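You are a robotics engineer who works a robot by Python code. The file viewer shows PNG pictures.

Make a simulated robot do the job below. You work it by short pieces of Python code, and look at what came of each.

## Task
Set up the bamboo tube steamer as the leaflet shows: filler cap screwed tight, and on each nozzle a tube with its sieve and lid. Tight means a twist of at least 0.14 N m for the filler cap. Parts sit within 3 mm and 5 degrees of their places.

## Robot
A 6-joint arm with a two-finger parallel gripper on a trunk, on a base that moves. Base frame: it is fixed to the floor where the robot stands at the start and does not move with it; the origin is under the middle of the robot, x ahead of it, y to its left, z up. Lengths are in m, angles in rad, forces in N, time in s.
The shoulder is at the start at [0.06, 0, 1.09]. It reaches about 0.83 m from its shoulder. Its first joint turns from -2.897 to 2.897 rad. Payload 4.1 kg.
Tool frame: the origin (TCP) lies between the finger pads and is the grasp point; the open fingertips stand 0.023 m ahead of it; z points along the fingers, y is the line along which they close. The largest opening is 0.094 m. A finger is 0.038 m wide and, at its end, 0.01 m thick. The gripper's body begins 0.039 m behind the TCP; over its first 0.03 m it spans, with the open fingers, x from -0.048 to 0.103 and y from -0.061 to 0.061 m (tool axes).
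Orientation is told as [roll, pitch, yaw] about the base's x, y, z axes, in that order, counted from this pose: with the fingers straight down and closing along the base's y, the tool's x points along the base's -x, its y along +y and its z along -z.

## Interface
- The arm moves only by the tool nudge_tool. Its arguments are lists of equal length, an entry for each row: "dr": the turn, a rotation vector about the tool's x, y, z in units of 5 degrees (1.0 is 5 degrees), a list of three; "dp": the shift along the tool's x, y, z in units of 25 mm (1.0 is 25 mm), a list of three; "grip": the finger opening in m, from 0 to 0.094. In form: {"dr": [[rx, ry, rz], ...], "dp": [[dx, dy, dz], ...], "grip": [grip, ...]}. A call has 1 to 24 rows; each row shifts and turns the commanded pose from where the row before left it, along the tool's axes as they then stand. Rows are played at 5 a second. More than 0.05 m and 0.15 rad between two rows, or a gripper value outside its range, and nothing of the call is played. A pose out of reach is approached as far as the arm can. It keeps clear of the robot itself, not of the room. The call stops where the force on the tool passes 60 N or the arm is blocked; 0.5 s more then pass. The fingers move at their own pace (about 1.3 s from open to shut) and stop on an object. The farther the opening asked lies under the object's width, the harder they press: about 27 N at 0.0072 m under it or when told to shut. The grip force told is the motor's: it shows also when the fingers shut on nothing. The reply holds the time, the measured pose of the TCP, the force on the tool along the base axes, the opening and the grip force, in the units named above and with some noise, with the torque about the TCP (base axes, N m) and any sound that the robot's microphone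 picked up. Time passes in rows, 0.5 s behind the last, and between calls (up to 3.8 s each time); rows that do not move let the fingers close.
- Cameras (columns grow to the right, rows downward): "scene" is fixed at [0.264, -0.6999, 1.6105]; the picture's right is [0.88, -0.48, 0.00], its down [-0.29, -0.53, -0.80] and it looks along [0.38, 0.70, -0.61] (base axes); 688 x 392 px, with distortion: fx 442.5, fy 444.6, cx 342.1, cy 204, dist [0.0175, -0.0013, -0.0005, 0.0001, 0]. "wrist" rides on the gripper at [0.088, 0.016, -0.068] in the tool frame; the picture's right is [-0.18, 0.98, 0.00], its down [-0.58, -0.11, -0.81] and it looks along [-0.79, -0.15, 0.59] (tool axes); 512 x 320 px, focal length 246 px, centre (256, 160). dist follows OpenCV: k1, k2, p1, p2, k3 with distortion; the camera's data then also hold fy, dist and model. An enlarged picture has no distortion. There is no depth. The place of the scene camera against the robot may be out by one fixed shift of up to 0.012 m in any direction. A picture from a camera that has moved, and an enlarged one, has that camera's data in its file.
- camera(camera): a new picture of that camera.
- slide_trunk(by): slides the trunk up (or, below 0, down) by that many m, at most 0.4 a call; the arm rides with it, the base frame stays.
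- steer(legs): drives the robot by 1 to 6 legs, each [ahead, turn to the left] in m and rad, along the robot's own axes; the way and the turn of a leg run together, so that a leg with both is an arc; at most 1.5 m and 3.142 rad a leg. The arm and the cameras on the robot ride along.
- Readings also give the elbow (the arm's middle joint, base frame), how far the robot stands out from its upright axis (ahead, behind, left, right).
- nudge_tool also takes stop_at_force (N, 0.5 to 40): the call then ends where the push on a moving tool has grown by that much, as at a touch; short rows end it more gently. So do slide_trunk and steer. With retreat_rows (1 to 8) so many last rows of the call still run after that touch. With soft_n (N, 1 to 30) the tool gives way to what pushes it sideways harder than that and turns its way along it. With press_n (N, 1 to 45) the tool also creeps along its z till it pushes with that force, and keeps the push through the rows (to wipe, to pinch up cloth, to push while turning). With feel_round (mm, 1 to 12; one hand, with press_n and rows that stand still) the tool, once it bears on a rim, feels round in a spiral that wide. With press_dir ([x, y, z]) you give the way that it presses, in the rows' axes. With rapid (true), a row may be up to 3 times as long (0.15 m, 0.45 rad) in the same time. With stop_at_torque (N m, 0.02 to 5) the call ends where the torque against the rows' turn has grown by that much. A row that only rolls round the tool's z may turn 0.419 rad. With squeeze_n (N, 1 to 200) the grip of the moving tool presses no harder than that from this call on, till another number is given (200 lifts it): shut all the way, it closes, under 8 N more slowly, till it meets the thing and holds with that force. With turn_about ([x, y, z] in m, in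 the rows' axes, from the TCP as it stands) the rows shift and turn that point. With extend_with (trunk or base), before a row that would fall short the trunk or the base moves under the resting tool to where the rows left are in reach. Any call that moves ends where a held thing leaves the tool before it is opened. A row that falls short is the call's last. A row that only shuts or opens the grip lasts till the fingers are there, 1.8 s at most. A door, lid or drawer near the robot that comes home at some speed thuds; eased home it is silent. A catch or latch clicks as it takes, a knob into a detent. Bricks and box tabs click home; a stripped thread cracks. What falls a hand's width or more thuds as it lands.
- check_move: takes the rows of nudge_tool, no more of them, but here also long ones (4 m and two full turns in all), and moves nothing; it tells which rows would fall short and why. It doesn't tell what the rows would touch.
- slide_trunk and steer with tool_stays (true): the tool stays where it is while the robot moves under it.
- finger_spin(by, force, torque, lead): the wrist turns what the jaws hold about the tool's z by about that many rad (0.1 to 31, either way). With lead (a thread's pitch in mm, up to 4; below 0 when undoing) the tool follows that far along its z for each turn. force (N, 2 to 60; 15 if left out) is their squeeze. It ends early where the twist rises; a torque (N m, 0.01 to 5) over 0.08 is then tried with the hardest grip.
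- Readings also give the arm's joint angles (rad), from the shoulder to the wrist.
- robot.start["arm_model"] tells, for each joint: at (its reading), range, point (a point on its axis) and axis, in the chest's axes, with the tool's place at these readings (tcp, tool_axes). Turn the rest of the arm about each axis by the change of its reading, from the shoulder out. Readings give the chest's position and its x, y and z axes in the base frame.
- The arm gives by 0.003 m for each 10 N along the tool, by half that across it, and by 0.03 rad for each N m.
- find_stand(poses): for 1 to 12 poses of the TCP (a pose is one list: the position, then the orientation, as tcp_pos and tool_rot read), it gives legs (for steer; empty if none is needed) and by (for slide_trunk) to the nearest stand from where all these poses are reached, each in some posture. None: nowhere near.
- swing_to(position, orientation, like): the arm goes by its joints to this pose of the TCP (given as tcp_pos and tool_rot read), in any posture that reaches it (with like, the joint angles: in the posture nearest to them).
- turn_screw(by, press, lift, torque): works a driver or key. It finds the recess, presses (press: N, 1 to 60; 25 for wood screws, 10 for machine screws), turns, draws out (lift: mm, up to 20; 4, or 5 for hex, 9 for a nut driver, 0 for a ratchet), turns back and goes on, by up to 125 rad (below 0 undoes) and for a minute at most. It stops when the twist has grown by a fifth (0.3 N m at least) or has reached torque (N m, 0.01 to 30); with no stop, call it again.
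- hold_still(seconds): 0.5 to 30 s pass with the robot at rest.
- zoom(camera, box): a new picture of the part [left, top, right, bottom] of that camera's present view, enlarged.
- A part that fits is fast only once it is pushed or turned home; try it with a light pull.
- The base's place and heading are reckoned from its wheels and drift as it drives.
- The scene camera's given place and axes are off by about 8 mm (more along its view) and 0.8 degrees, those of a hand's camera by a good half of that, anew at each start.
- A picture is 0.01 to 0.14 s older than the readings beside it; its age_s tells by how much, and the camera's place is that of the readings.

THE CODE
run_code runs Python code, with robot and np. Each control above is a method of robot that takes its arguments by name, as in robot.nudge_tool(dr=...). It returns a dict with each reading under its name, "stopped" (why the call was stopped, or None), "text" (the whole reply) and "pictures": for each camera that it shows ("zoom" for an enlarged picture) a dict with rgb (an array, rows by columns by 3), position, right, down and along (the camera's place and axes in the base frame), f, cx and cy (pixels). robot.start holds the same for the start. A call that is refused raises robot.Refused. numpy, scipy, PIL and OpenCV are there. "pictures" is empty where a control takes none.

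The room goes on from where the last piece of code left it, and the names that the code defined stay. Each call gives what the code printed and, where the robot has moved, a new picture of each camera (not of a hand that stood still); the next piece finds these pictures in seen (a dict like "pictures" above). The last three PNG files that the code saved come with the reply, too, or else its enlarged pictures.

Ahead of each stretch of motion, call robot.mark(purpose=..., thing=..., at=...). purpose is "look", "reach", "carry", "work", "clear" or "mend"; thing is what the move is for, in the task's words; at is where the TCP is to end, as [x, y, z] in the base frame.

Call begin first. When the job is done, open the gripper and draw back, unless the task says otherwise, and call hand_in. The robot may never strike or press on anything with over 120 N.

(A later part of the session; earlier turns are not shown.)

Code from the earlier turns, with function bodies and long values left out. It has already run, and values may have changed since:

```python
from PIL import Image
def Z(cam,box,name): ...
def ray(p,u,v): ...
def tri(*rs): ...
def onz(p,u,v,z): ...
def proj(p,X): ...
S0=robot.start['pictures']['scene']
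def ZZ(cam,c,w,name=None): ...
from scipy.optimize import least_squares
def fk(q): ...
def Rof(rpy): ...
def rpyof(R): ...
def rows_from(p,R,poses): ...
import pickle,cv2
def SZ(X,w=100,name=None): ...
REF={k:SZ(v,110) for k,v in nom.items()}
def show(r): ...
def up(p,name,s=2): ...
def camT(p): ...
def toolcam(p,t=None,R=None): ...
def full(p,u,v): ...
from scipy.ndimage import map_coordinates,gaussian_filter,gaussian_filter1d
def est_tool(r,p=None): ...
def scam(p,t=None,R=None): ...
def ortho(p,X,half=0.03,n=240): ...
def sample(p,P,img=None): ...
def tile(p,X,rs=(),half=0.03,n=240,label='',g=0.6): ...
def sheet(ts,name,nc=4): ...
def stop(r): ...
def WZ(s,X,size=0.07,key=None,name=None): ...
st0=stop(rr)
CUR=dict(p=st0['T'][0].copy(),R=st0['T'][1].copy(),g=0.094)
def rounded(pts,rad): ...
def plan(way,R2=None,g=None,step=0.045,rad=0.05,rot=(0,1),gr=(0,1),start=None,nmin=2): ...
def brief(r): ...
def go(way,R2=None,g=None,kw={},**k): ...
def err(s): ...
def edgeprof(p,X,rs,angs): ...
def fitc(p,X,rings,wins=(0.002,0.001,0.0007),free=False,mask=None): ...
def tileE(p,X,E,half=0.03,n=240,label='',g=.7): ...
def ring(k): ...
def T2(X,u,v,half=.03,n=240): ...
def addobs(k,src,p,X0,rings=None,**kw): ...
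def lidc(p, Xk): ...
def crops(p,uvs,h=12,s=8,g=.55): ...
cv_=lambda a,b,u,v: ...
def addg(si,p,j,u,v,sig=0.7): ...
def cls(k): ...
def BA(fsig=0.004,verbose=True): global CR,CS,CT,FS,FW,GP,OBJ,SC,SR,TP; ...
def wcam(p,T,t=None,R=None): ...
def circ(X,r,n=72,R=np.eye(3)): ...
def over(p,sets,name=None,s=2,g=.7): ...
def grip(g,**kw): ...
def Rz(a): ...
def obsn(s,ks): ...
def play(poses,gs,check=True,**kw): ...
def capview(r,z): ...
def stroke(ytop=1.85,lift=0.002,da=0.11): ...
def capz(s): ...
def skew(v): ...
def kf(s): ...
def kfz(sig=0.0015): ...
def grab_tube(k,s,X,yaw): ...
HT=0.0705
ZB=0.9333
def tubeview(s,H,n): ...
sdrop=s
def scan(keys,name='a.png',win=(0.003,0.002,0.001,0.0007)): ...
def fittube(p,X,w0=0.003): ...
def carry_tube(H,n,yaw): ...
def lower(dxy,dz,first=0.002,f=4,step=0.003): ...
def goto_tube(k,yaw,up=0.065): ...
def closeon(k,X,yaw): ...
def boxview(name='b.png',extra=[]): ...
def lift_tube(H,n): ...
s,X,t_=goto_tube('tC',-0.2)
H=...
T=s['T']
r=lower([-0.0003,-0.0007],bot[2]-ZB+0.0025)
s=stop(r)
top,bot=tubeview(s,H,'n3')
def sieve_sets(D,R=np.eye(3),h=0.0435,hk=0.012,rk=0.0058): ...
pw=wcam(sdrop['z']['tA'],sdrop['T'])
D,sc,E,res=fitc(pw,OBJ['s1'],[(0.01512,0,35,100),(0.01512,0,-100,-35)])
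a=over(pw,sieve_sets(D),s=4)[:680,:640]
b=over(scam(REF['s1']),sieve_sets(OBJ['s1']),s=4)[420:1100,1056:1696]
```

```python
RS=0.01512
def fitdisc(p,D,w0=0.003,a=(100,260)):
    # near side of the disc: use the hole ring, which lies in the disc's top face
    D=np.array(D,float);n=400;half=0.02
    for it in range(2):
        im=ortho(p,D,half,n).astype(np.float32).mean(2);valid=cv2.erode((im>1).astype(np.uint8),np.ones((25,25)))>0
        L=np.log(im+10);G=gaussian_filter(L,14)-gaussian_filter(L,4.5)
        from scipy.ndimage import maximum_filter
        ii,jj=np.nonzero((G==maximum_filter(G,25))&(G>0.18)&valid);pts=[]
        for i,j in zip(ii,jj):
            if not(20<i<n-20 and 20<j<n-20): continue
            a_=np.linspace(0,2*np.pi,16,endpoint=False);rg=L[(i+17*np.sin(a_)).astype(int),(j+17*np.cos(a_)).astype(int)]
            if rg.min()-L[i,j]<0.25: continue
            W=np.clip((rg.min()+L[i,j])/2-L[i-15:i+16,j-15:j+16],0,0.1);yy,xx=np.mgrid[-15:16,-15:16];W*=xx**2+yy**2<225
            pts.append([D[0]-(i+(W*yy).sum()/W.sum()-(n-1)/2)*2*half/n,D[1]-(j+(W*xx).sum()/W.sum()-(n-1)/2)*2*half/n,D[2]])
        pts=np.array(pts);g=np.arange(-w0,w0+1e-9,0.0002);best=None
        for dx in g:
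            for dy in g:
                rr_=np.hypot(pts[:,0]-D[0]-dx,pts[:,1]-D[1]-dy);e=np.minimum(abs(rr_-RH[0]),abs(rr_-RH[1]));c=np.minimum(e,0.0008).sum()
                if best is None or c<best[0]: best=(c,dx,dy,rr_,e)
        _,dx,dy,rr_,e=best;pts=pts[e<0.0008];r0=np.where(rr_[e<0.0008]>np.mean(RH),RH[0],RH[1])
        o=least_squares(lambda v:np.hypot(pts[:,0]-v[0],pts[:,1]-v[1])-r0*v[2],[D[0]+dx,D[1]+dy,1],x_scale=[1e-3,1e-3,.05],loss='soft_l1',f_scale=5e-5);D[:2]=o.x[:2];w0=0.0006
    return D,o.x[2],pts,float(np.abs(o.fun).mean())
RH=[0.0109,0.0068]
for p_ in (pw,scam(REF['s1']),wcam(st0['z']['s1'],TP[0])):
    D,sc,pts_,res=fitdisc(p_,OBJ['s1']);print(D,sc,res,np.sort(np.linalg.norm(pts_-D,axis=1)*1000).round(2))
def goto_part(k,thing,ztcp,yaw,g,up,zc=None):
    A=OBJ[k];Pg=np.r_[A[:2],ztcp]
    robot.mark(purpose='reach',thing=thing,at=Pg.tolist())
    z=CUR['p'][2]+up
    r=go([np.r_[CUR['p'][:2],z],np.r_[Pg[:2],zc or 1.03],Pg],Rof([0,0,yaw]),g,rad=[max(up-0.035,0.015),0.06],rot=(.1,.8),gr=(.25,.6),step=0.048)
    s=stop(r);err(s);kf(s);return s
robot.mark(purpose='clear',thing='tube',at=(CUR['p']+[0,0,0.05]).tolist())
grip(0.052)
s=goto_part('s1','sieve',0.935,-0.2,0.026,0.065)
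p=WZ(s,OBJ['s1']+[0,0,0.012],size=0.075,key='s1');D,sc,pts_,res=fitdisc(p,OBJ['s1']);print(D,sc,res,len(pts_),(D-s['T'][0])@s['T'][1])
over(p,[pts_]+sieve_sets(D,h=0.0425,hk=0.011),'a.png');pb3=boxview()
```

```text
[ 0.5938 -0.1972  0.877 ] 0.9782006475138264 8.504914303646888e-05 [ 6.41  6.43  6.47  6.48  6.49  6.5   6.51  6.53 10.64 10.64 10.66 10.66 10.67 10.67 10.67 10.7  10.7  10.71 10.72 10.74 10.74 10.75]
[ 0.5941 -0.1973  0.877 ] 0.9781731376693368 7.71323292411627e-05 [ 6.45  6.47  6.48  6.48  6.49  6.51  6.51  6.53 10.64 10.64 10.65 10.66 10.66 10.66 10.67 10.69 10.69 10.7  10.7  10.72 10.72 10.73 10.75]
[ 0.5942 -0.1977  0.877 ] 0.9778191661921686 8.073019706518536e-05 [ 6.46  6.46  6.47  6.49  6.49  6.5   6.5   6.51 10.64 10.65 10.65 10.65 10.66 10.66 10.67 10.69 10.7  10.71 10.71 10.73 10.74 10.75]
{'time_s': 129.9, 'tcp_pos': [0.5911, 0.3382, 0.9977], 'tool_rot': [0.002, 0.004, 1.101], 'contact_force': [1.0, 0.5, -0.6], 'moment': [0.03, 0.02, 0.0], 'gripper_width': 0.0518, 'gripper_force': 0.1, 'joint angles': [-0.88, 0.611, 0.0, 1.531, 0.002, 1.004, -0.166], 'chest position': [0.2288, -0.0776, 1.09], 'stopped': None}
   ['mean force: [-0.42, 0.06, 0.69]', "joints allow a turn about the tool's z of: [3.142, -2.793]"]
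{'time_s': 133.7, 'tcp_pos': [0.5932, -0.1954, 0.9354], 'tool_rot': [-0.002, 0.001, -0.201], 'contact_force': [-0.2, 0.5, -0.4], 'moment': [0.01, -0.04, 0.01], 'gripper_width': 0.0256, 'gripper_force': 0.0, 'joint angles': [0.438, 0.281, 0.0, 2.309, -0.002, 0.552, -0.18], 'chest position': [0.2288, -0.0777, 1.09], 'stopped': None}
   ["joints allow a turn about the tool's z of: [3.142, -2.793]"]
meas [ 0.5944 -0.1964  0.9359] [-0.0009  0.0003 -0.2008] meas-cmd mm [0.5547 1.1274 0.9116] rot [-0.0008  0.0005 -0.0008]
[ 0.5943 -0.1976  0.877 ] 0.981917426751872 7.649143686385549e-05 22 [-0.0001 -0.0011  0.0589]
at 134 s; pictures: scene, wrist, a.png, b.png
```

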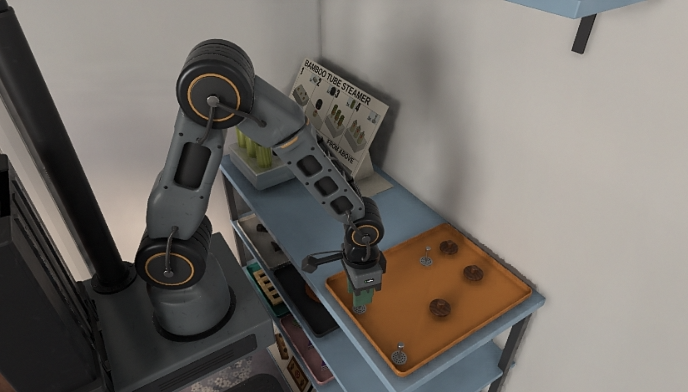

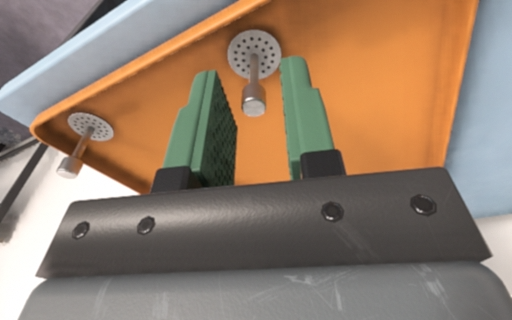

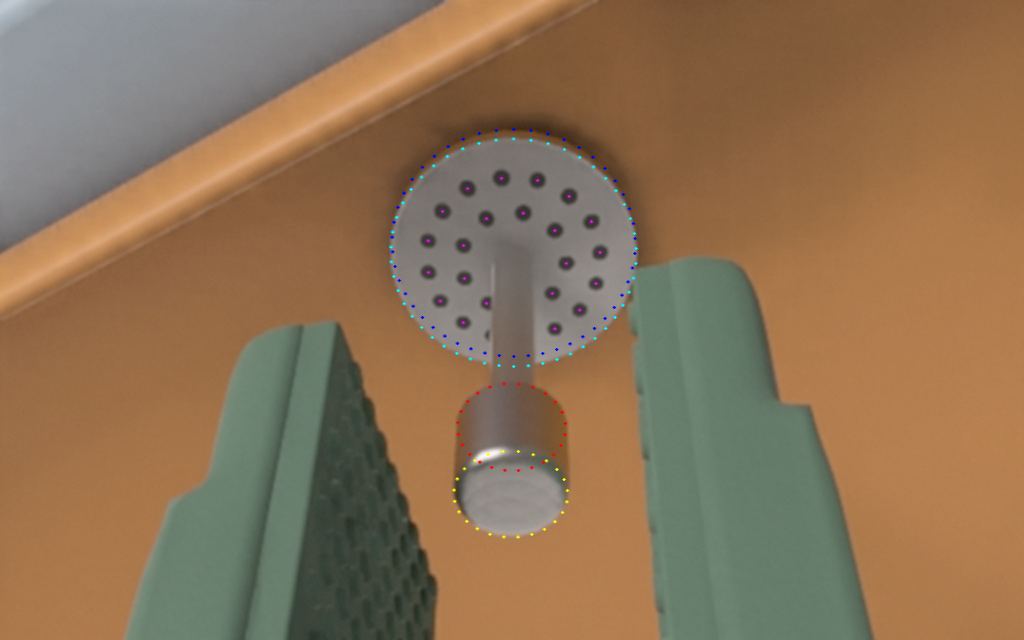

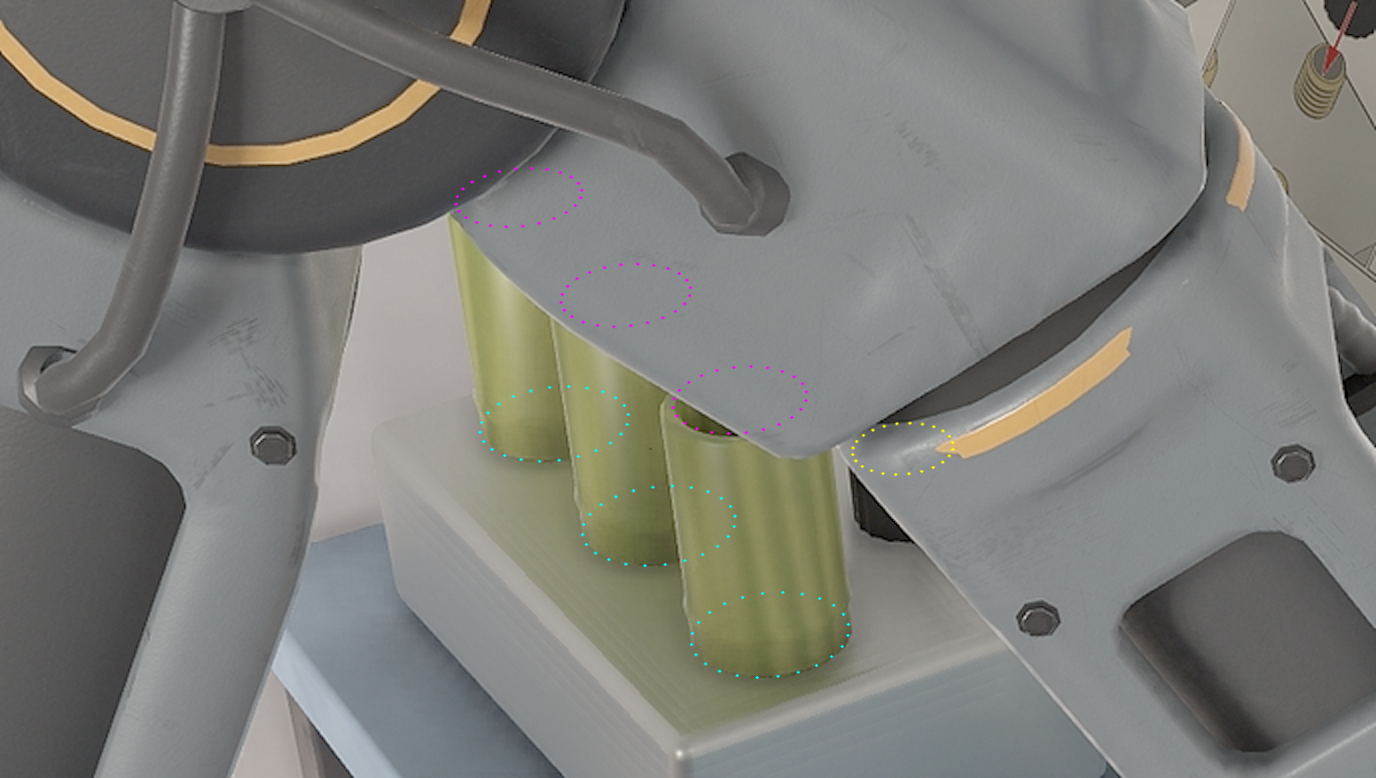

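```python
RH=[0.0107,0.0065];ZT=ZB+HT
def grab_sieve(k,s,D,yaw):
    d=np.r_[D[:2],0.935]-s['T'][0];P=CUR['p']+d*(np.linalg.norm(d)>0.0008)
    r=play([(P,CUR['R'])]*2,[0.02,0.0])
    s=stop(r);err(s)
    p=WZ(s,D+[0,0,0.012],size=0.075,key=k);D,sc,pts_,res=fitdisc(p,D)
    H=dict(t=(D-s['T'][0])@s['T'][1],R=s['T'][1],yaw=yaw,sc=sc);print('disc',D,sc,res,len(pts_),H['t'])
    over(p,[pts_]+sieve_sets(D,h=0.0425,hk=0.011),'c.png');return H,r
def sieveview(s,H,n):
    T=s['T'];D0=T[0]+T[1]@H['t'];U=np.r_[OBJ[n][:2],ZT]
    p=WZ(s,D0,size=0.075,key='held');D,sc,pts_,res=fitdisc(p,D0);print('disc shift in hand mm',((D-D0)@T[1]*1000).round(2),sc,len(pts_))
    Uw,sc2,E,res=fitc(p,U,[(0.0168,-0.0005,125,235)],wins=(0.002,0.001,0.0006));print('tube by wrist - nominal',((Uw-U)*1000).round(2),res,'disc - tube mm',((D-Uw)*1000).round(2))
    over(p,[pts_,circ(D,RS,48),E[:,:3]],'a.png')
    s['sg']=ZZ('scene',proj(scam(S0),D0+[0,0,0.01]),90);over(scam(s['sg']),[circ(D,RS,36),circ(U,0.0168,36),circ(U-[0,0,.001],0.0205,36)],'b.png',g=.6)
    return D,Uw
def carry_sieve(H,n,yaw):
    R2=Rz(yaw-H['yaw'])@H['R'];P=np.r_[OBJ[n][:2],ZT+0.0025+0.005]-R2@H['t']
    robot.mark(purpose='carry',thing='sieve',at=[float(P[0]),float(P[1]),ZT+0.025])
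    r=go([np.r_[CUR['p'][:2],1.0],[P[0]+0.15*(CUR['p'][0]-P[0]),0.22,1.095],np.r_[P[:2],1.095],P],R2,rad=[0.04,0.1,0.04],rot=(.12,.85),step=0.04)
    s=stop(r);err(s);kf(s)
    return (s,)+sieveview(s,H,n)
H,r=grab_sieve('s1',s,D,-0.2)
if 0.008<r['gripper_width']<0.013: s,D,Uw=carry_sieve(H,'n1',1.0)
```

```text
{'time_s': 134.6, 'tcp_pos': [0.5929, -0.1985, 0.9345], 'tool_rot': [-0.002, 0.001, -0.199], 'contact_force': [0.9, 0.4, 0.2], 'moment': [-0.01, -0.02, 0.01], 'gripper_width': 0.0099, 'gripper_force': 26.4, 'joint angles': [0.445, 0.286, 0.0, 2.307, -0.002, 0.55, -0.185], 'chest position': [0.2288, -0.0777, 1.09], 'stopped': None}
   ["joints allow a turn about the tool's z of: [3.142, -2.793]"]
meas [ 0.5937 -0.1985  0.9347] [-0.001  -0.0003 -0.1993] meas-cmd mm [-0.1125  0.0556  0.3684] rot [-0.0009 -0.0002  0.0006]
disc [ 0.5933 -0.1983  0.877 ] 0.9993786399346269 2.7853385415079957e-05 18 [0.0005 0.0001 0.0576]
{'time_s': 139.5, 'tcp_pos': [0.575, 0.4703, 1.067], 'tool_rot': [-0.002, 0.007, 0.999], 'contact_force': [1.1, -0.5, -0.6], 'moment': [-0.02, 0.03, 0.0], 'gripper_width': 0.0099, 'gripper_force': 26.7, 'joint angles': [-1.028, 0.963, 0.0, 0.7, -0.002, 1.484, 0.086], 'chest position': [0.2288, -0.0774, 1.09], 'stopped': None}
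   ["joints allow a turn about the tool's z of: [2.793, -2.967]"]
meas [0.576  0.4695 1.0669] [-0.0014  0.0055  0.9983] meas-cmd mm [-0.4809 -0.7009 -1.9991] rot [-0.0052  0.0028 -0.0024]
disc shift in hand mm [ 0. -0.  0.] 0.9988821928424271 18
tube by wrist - nominal [ 0.46 -1.11  0.  ] 0.00012828970168224027 disc - tube mm [-1.11  0.11  5.5 ]
at 139 s; pictures: scene, wrist, c.png, a.png, b.png
```

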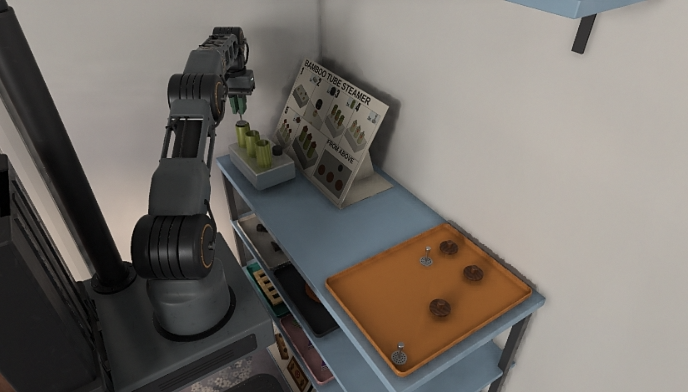

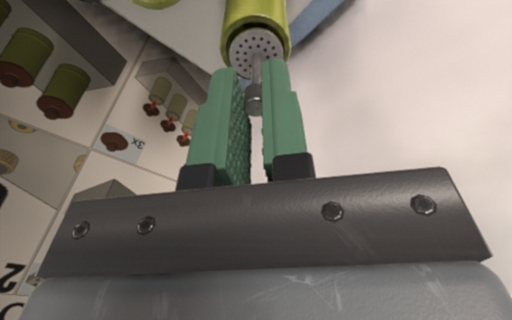

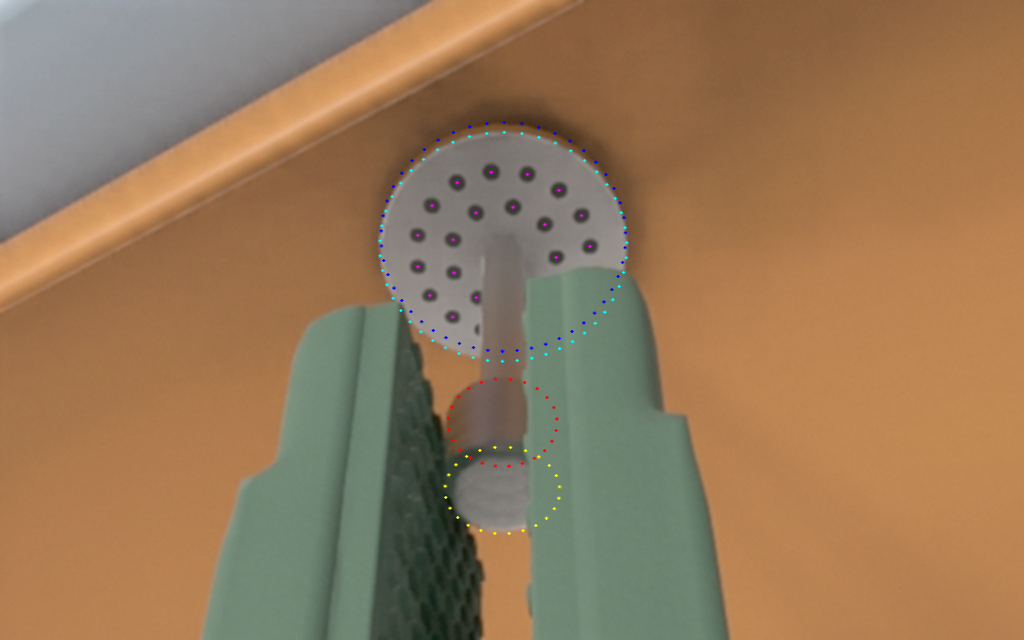

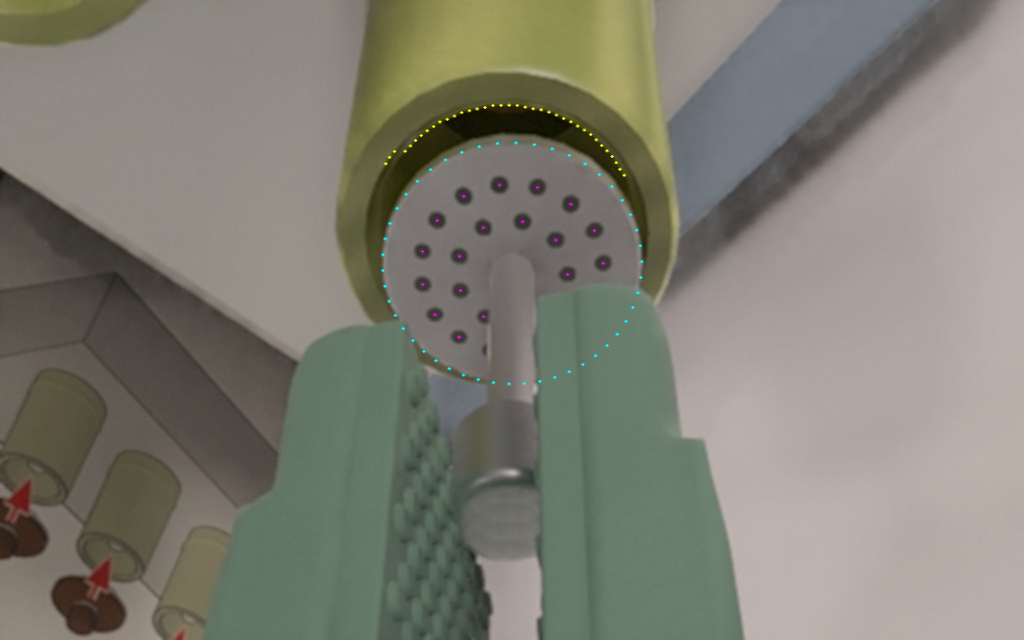

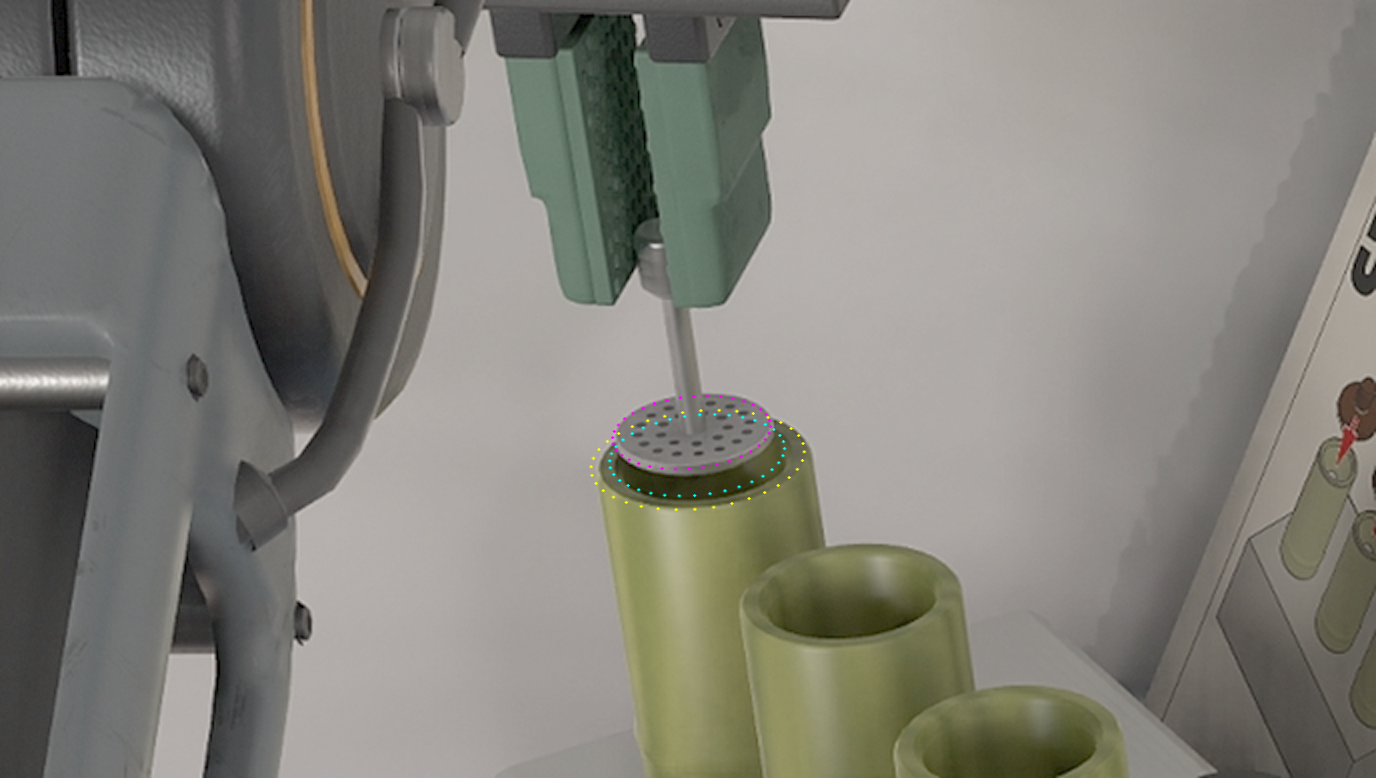

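```python
def insert_sieve(s,D,Uw,n,dxy=None):
    d=Uw-D if dxy is None else dxy
    r=lower(d,s['T'][0][2]-(ZT+0.0252),first=0.001,f=2.5,step=0.004)
    s=stop(r);U=np.r_[OBJ[n][:2],ZT]
    p=WZ(s,U,size=0.075);over(p,[circ(U,0.0168,36)],'a.png',g=.55)
    s['sg']=ZZ('scene',proj(scam(S0),U-[0,0,0.01]),100);over(scam(s['sg']),[circ(U,0.0168,36)],'b.png',g=.6)
    return s,r
s,r=insert_sieve(s,D,Uw,'n1')
```

```text
{'time_s': 142.0, 'tcp_pos': [0.5776, 0.4699, 1.0306], 'tool_rot': [-0.002, 0.007, 0.999], 'contact_force': [0.3, 0.5, 0.5], 'moment': [0.0, 0.02, 0.0], 'gripper_width': 0.0099, 'gripper_force': 26.9, 'joint angles': [-1.026, 0.976, 0.0, 0.785, -0.002, 1.386, 0.084], 'chest position': [0.2289, -0.0775, 1.09], 'stopped': None}
   ["joints allow a turn about the tool's z of: [2.793, -2.967]"]
at 142 s; pictures: scene, wrist, a.png, b.png
```

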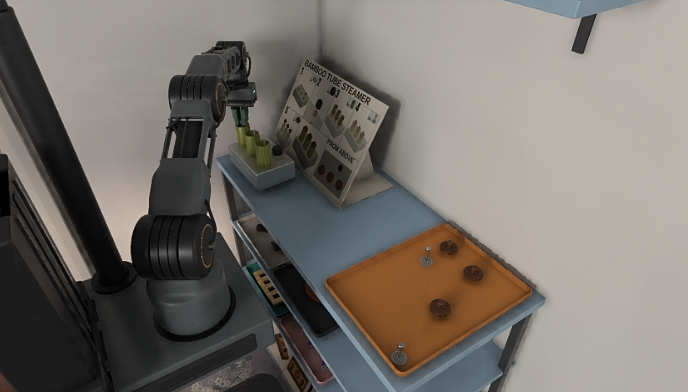

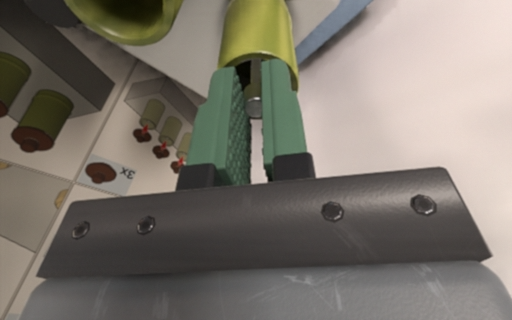

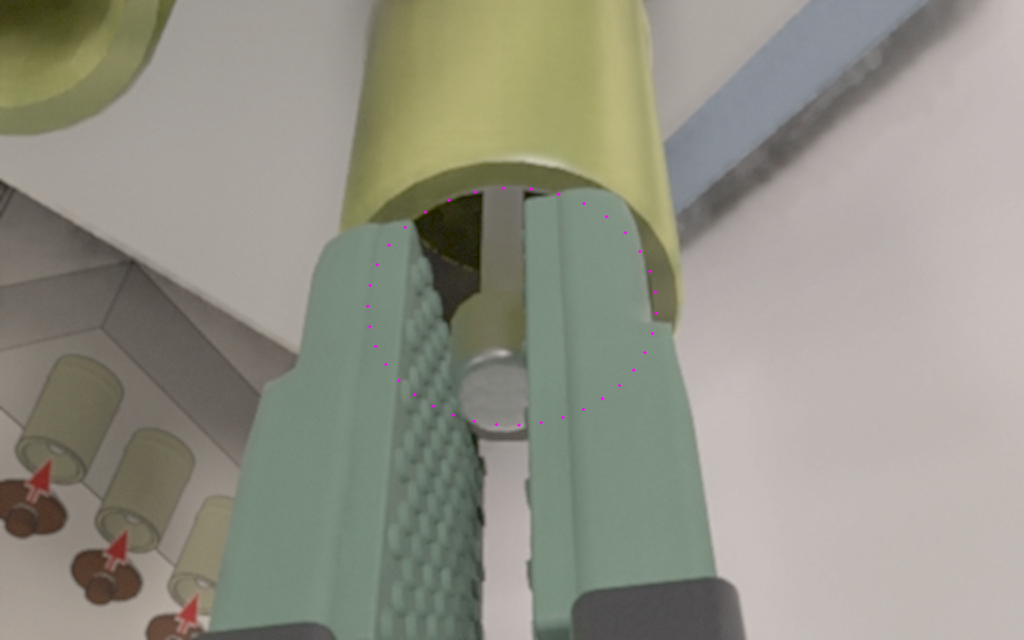

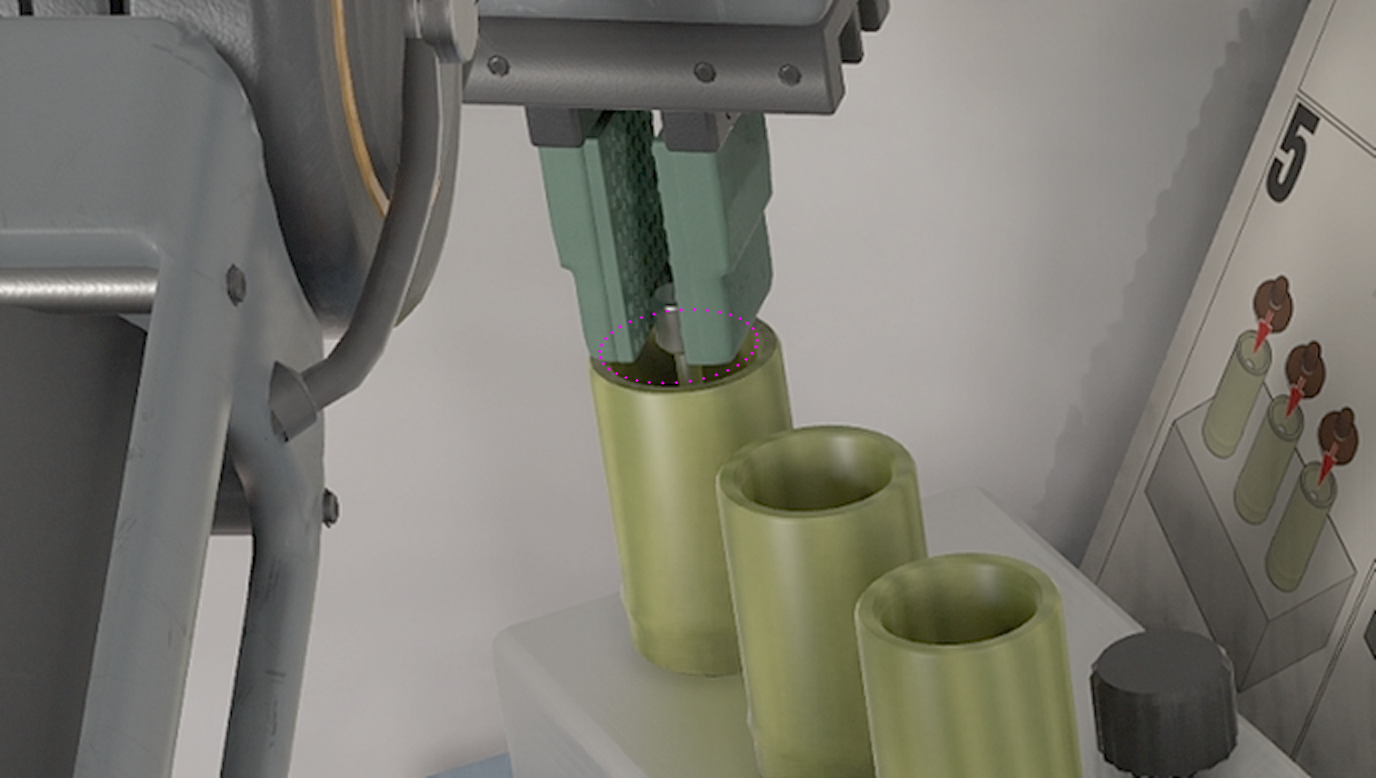

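```python
def drop_sieve(n):
    robot.mark(purpose='clear',thing='sieve',at=(CUR['p']+[0,0,0.03]).tolist())
    r=grip(0.028);s=stop(r);U=np.r_[OBJ[n][:2],ZT]
    p=WZ(s,U,size=0.06,key='in');Uw,sc,E,res=fitc(p,U,[(0.0168,-0.0005,140,220),(0.0203,-0.0008,-15,25)],wins=(0.0015,0.001,0.0006))
    s['Uw']=Uw;print('tube',(Uw-U)*1000)
    over(p,[E[:,:3],np.array([Uw-[0,0,k*0.002] for k in range(11)])],'a.png',g=.5);return s
sv1=drop_sieve('n1')
```

```text
{'time_s': 142.8, 'tcp_pos': [0.5767, 0.4702, 1.0306], 'tool_rot': [-0.002, 0.007, 0.999], 'contact_force': [-0.3, 0.5, 0.2], 'moment': [0.01, 0.02, 0.01], 'gripper_width': 0.0278, 'gripper_force': 0.0, 'joint angles': [-1.026, 0.972, 0.0, 0.791, -0.002, 1.384, 0.084], 'chest position': [0.2288, -0.0776, 1.09], 'stopped': None}
   ['mean force: [-0.51, 0.3, 0.24]', "joints allow a turn about the tool's z of: [2.793, -2.967]"]
tube [0.6521 0.6279 0.    ]
at 143 s; pictures: scene, wrist, a.png
```

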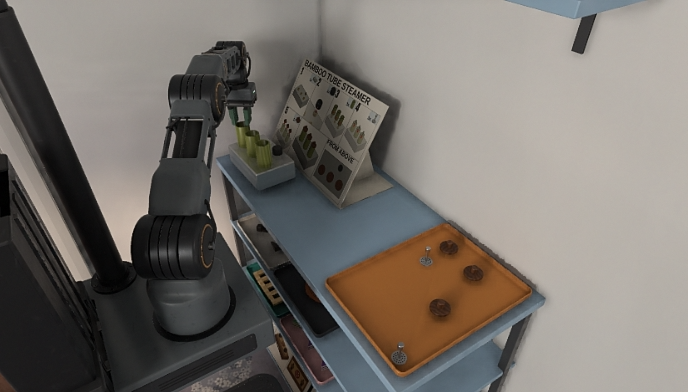

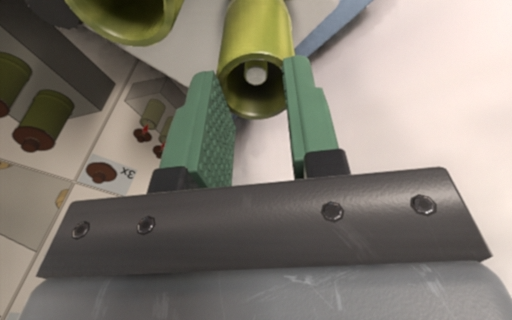

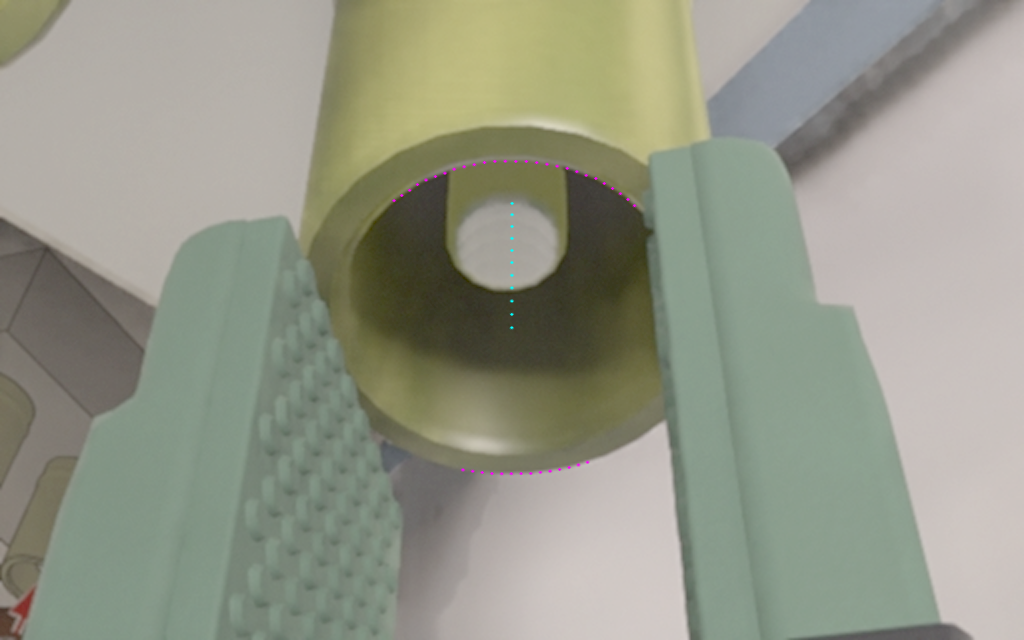

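```python
def fetch_sieve(k,n,yaw,yaw2):
    s=goto_part(k,'sieve',0.935,yaw,0.028,0.035,zc=1.01)
    p=WZ(s,OBJ[k]+[0,0,0.012],size=0.075,key=k);D,sc,pts_,res=fitdisc(p,OBJ[k]);t_=(D-s['T'][0])@s['T'][1];print(D,sc,res,len(pts_),t_)
    assert np.abs(t_[:2]).max()<0.004 and len(pts_)>12
    H,r=grab_sieve(k,s,D,yaw)
    assert 0.008<r['gripper_width']<0.013
    return (H,)+carry_sieve(H,n,yaw2)
H,s,D,Uw=fetch_sieve('s2','n2',-0.4,1.0)
```

```text
{'time_s': 147.7, 'tcp_pos': [0.6001, -0.3357, 0.9355], 'tool_rot': [-0.001, 0.0, -0.398], 'contact_force': [0.1, 0.5, 0.6], 'moment': [0.0, -0.02, 0.0], 'gripper_width': 0.0278, 'gripper_force': 0.0, 'joint angles': [0.754, 0.457, 0.0, 2.016, -0.002, 0.67, -0.297], 'chest position': [0.2288, -0.0777, 1.09], 'stopped': None}
   ["joints allow a turn about the tool's z of: [3.316, -2.618]"]
meas [ 0.6015 -0.3358  0.9363] [ 0.0001 -0.0005 -0.3986] meas-cmd mm [ 0.2401 -1.1559  1.3331] rot [-0.0001 -0.0005  0.0014]
[ 0.6014 -0.3347  0.877 ] 1.001484917997396 3.264408395546946e-05 23 [0.0005 0.001  0.0593]
{'time_s': 148.5, 'tcp_pos': [0.5994, -0.3335, 0.9348], 'tool_rot': [-0.001, 0.0, -0.396], 'contact_force': [0.0, -1.1, 0.1], 'moment': [0.02, 0.01, 0.01], 'gripper_width': 0.0102, 'gripper_force': 27.1, 'joint angles': [0.752, 0.457, 0.0, 2.019, 0.0, 0.665, -0.297], 'chest position': [0.2288, -0.0777, 1.09], 'stopped': None}
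   ["joints allow a turn about the tool's z of: [3.316, -2.618]"]
meas [ 0.6012 -0.3345  0.9355] [-0.0004 -0.0013 -0.3983] meas-cmd mm [ 0.0177 -0.7627  1.5192] rot [-0.0006 -0.001   0.0016]
disc [ 0.6018 -0.3349  0.877 ] 1.0028809457371002 4.204335914589941e-05 18 [-0.0006 -0.0002  0.0585]
{'time_s': 153.6, 'tcp_pos': [0.581, 0.4041, 1.0685], 'tool_rot': [0.002, 0.003, 1.0], 'contact_force': [0.0, -0.6, 0.2], 'moment': [-0.02, 0.0, 0.0], 'gripper_width': 0.0102, 'gripper_force': 27.0, 'joint angles': [-0.962, 0.695, 0.0, 1.166, 0.003, 1.283, 0.016], 'chest position': [0.2288, -0.0776, 1.09], 'stopped': None}
   ["joints allow a turn about the tool's z of: [2.967, -2.967]"]
meas [0.5825 0.4045 1.0691] [0.0032 0.0005 1.0004] meas-cmd mm [-0.4016  0.8381 -0.7068] rot [ 0.0004  0.0039 -0.0013]
disc shift in hand mm [ 0.02 -0.01 -0.  ] 1.001924228843913 18
tube by wrist - nominal [0.43 0.82 0.  ] 9.25291243372775e-05 disc - tube mm [-1.06  0.02  6.79]
at 154 s; pictures: scene, wrist, c.png, a.png, b.png
```

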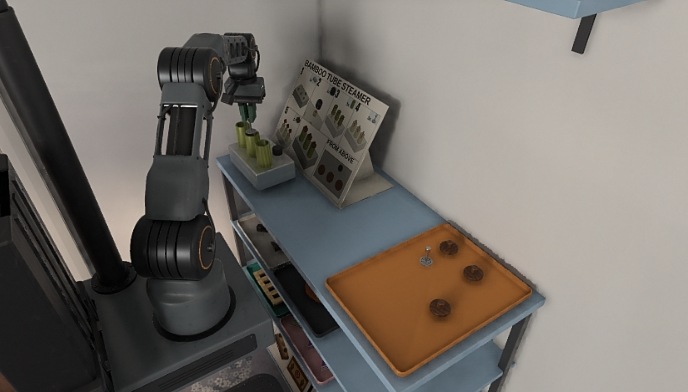

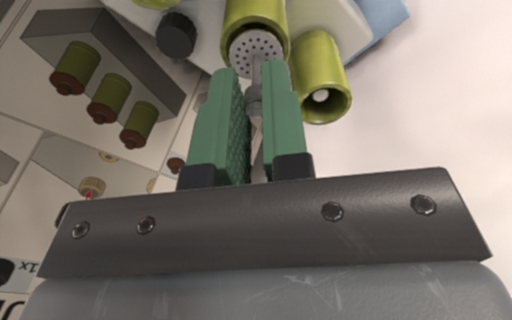

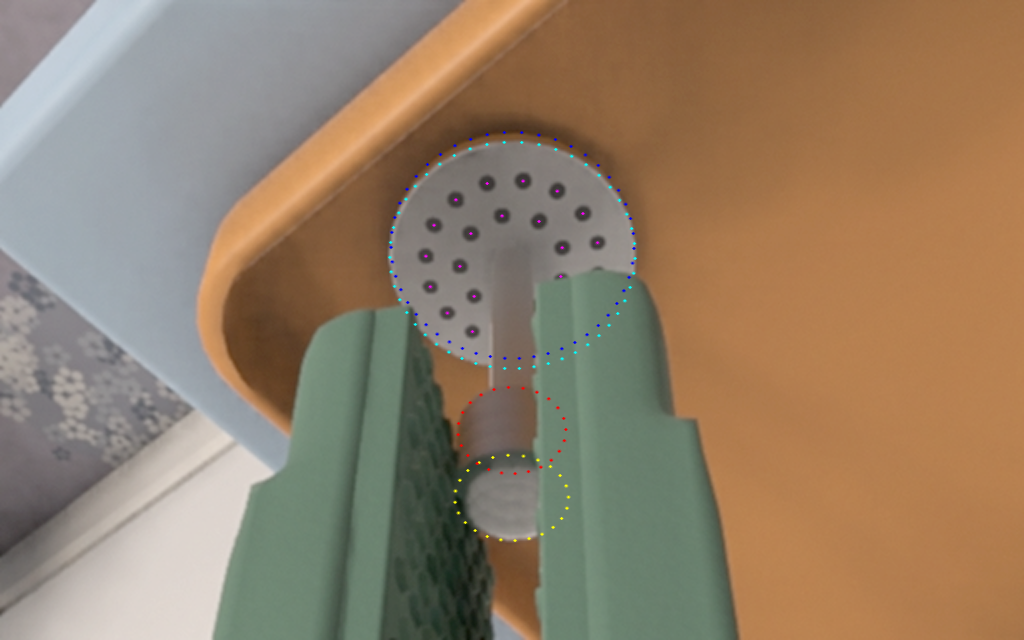

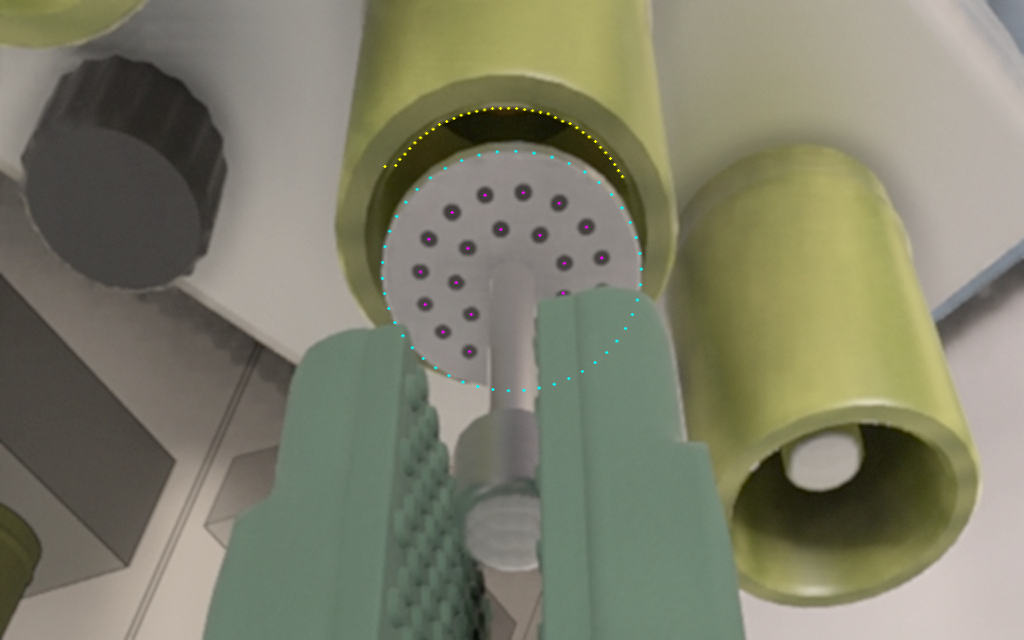

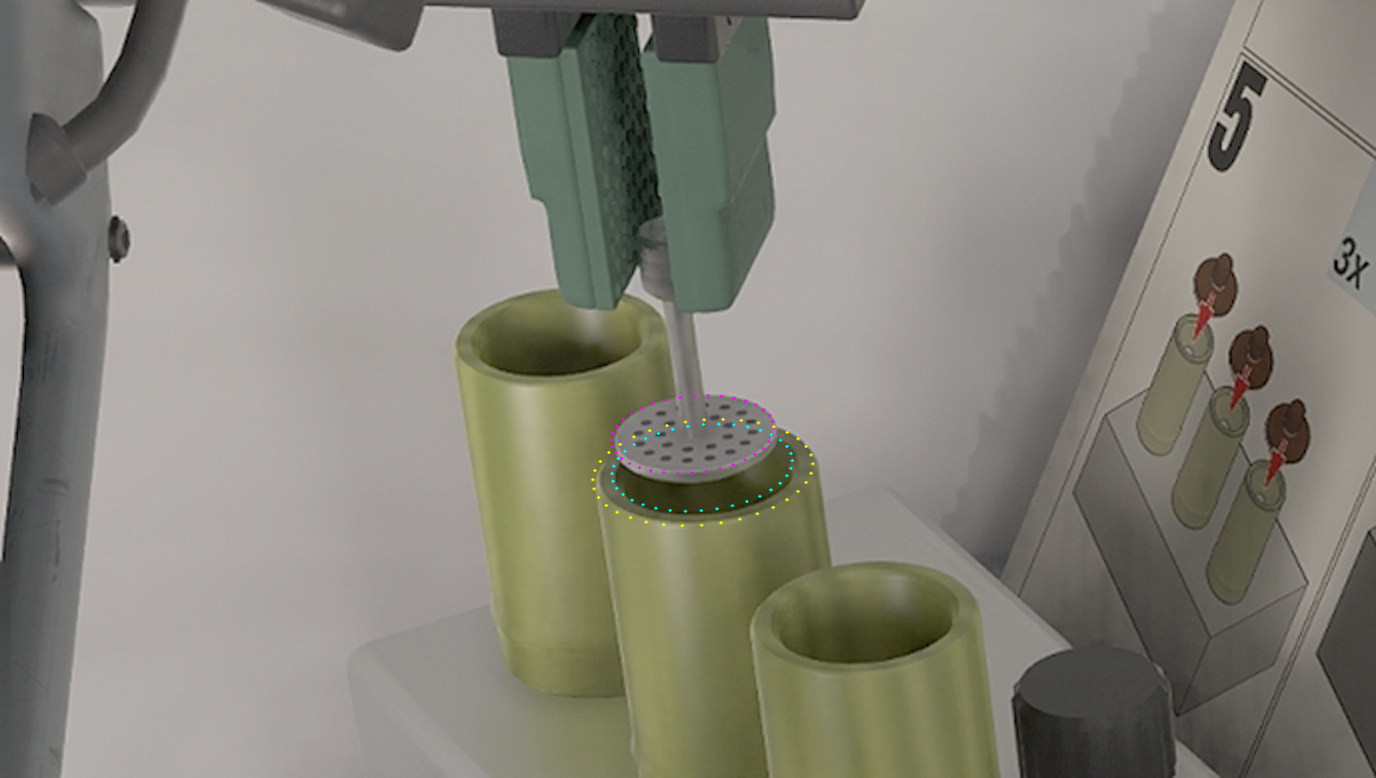

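```python
s,r=insert_sieve(s,D,Uw,'n2')
if not r['stopped'] and np.linalg.norm(r['contact_force'])<2.5: sv2=drop_sieve('n2')
```

```text
{'time_s': 156.2, 'tcp_pos': [0.583, 0.4034, 1.0281], 'tool_rot': [0.002, 0.003, 1.0], 'contact_force': [-0.6, 0.0, -0.5], 'moment': [0.0, -0.02, -0.01], 'gripper_width': 0.0102, 'gripper_force': 26.7, 'joint angles': [-0.96, 0.731, 0.0, 1.222, 0.003, 1.189, 0.014], 'chest position': [0.2289, -0.0775, 1.09], 'stopped': None}
   ["joints allow a turn about the tool's z of: [2.967, -2.967]"]
{'time_s': 157.2, 'tcp_pos': [0.5829, 0.4035, 1.028], 'tool_rot': [0.002, 0.003, 1.0], 'contact_force': [-0.5, -0.3, 0.1], 'moment': [0.02, -0.02, 0.02], 'gripper_width': 0.0282, 'gripper_force': 0.1, 'joint angles': [-0.96, 0.733, 0.0, 1.222, 0.003, 1.189, 0.014], 'chest position': [0.2288, -0.0776, 1.09], 'stopped': None}
   ['mean force: [0.02, 0.04, -0.15]', "joints allow a turn about the tool's z of: [2.967, -2.967]"]
tube [-0.0455 -0.087   0.    ]
at 157 s; pictures: scene, wrist, b.png, a.png
```

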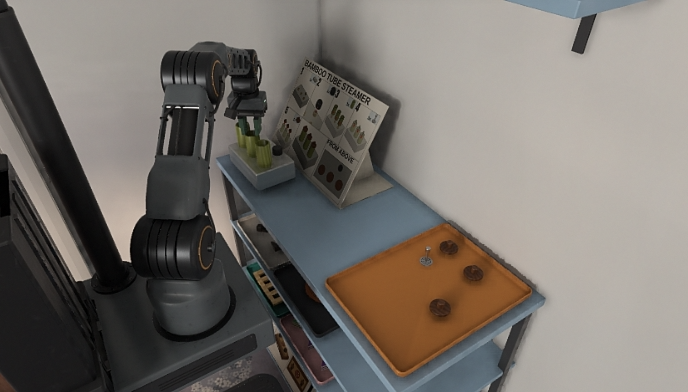

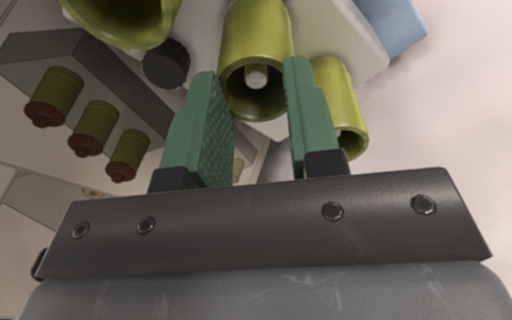

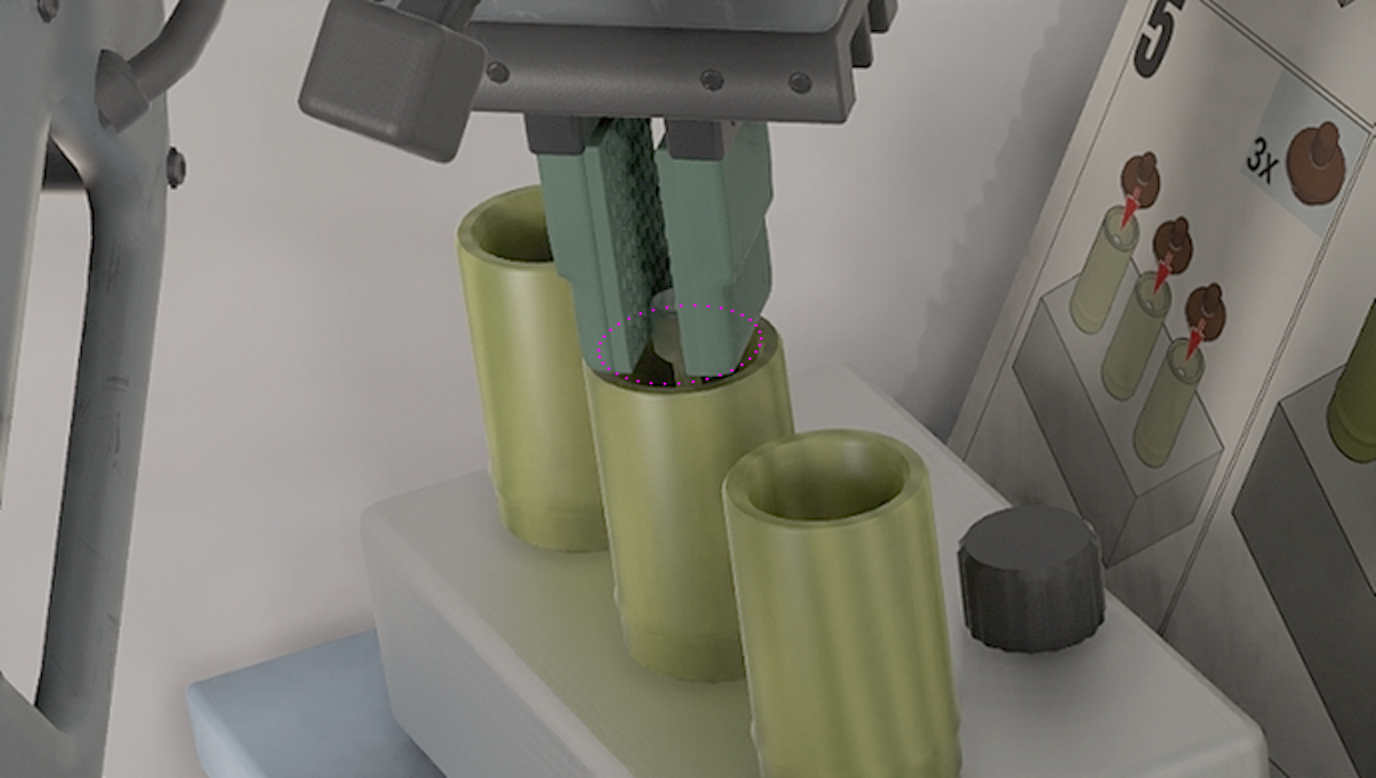

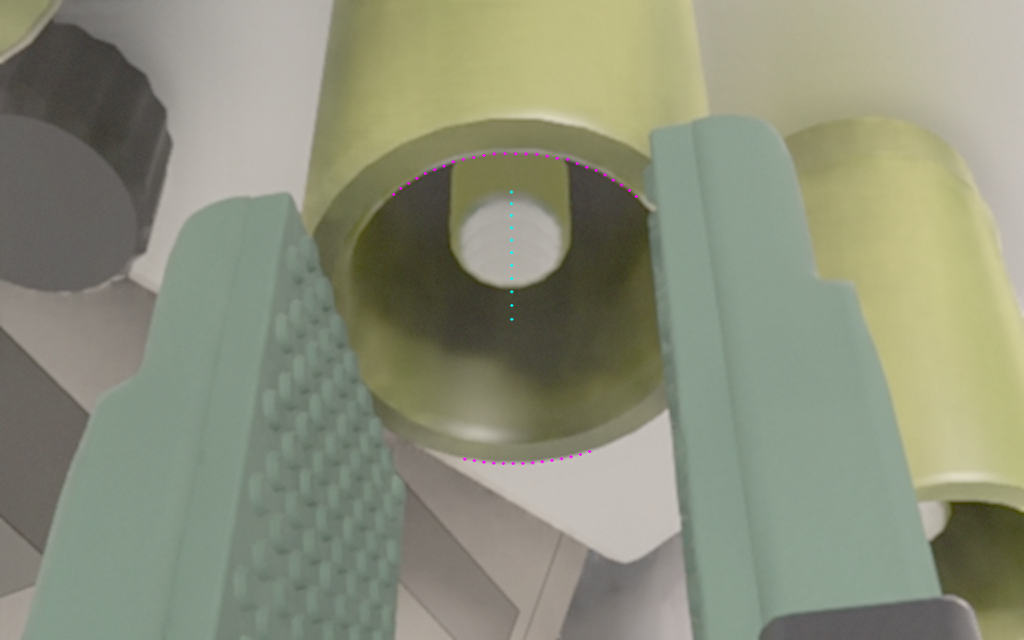

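```python
H,s,D,Uw=fetch_sieve('s3','n3',-0.1,1.0)
```

```text
{'time_s': 161.1, 'tcp_pos': [0.8024, -0.153, 0.9333], 'tool_rot': [0.0, 0.002, -0.097], 'contact_force': [0.8, 1.2, 0.2], 'moment': [0.0, 0.01, 0.01], 'gripper_width': 0.0282, 'gripper_force': 0.1, 'joint angles': [0.208, 0.74, 0.0, 1.518, 0.0, 0.885, -0.056], 'chest position': [0.2288, -0.0777, 1.09], 'stopped': None}
   ["joints allow a turn about the tool's z of: [2.967, -2.967]"]
meas [ 0.8039 -0.1523  0.9343] [ 0.0008  0.0017 -0.0968] meas-cmd mm [ 1.8812  0.6649 -0.7253] rot [0.0009 0.0016 0.0032]
[ 0.8025 -0.1528  0.877 ] 0.9990768927031077 3.218332923688935e-05 22 [ 0.0013 -0.0007  0.0572]
{'time_s': 162.0, 'tcp_pos': [0.8026, -0.153, 0.9345], 'tool_rot': [0.0, 0.002, -0.097], 'contact_force': [-0.2, 1.0, 0.3], 'moment': [0.0, -0.05, 0.01], 'gripper_width': 0.0104, 'gripper_force': 27.0, 'joint angles': [0.209, 0.735, 0.0, 1.524, -0.002, 0.883, -0.058], 'chest position': [0.2289, -0.0777, 1.09], 'stopped': None}
   ["joints allow a turn about the tool's z of: [2.967, -2.967]"]
meas [ 0.8027 -0.1529  0.9356] [ 0.0001  0.0007 -0.096 ] meas-cmd mm [ 1.8157  0.4734 -0.0143] rot [0.0001 0.0006 0.0037]
disc [ 0.8029 -0.1529  0.877 ] 1.0051921668014732 2.9030244684319015e-05 18 [-0.0002 -0.      0.0585]
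{'time_s': 166.0, 'tcp_pos': [0.5904, 0.3392, 1.068], 'tool_rot': [-0.003, 0.004, 1.002], 'contact_force': [0.4, -0.2, 0.4], 'moment': [0.04, 0.01, 0.01], 'gripper_width': 0.0104, 'gripper_force': 27.0, 'joint angles': [-0.881, 0.525, 0.0, 1.44, -0.005, 1.178, -0.063], 'chest position': [0.2288, -0.0775, 1.09], 'stopped': None}
   ["joints allow a turn about the tool's z of: [2.967, -2.793]"]
meas [0.5913 0.3387 1.0689] [-0.0027  0.0031  1.0025] meas-cmd mm [ 0.7802  0.5012 -0.9494] rot [-0.0035 -0.0012 -0.0015]
disc shift in hand mm [-0.02  0.01 -0.  ] 1.0056960853681916 18
tube by wrist - nominal [ 0.02 -0.67  0.  ] 6.73649617152737e-05 disc - tube mm [0.82 0.99 6.55]
at 166 s; pictures: scene, wrist, c.png, a.png, b.png
```

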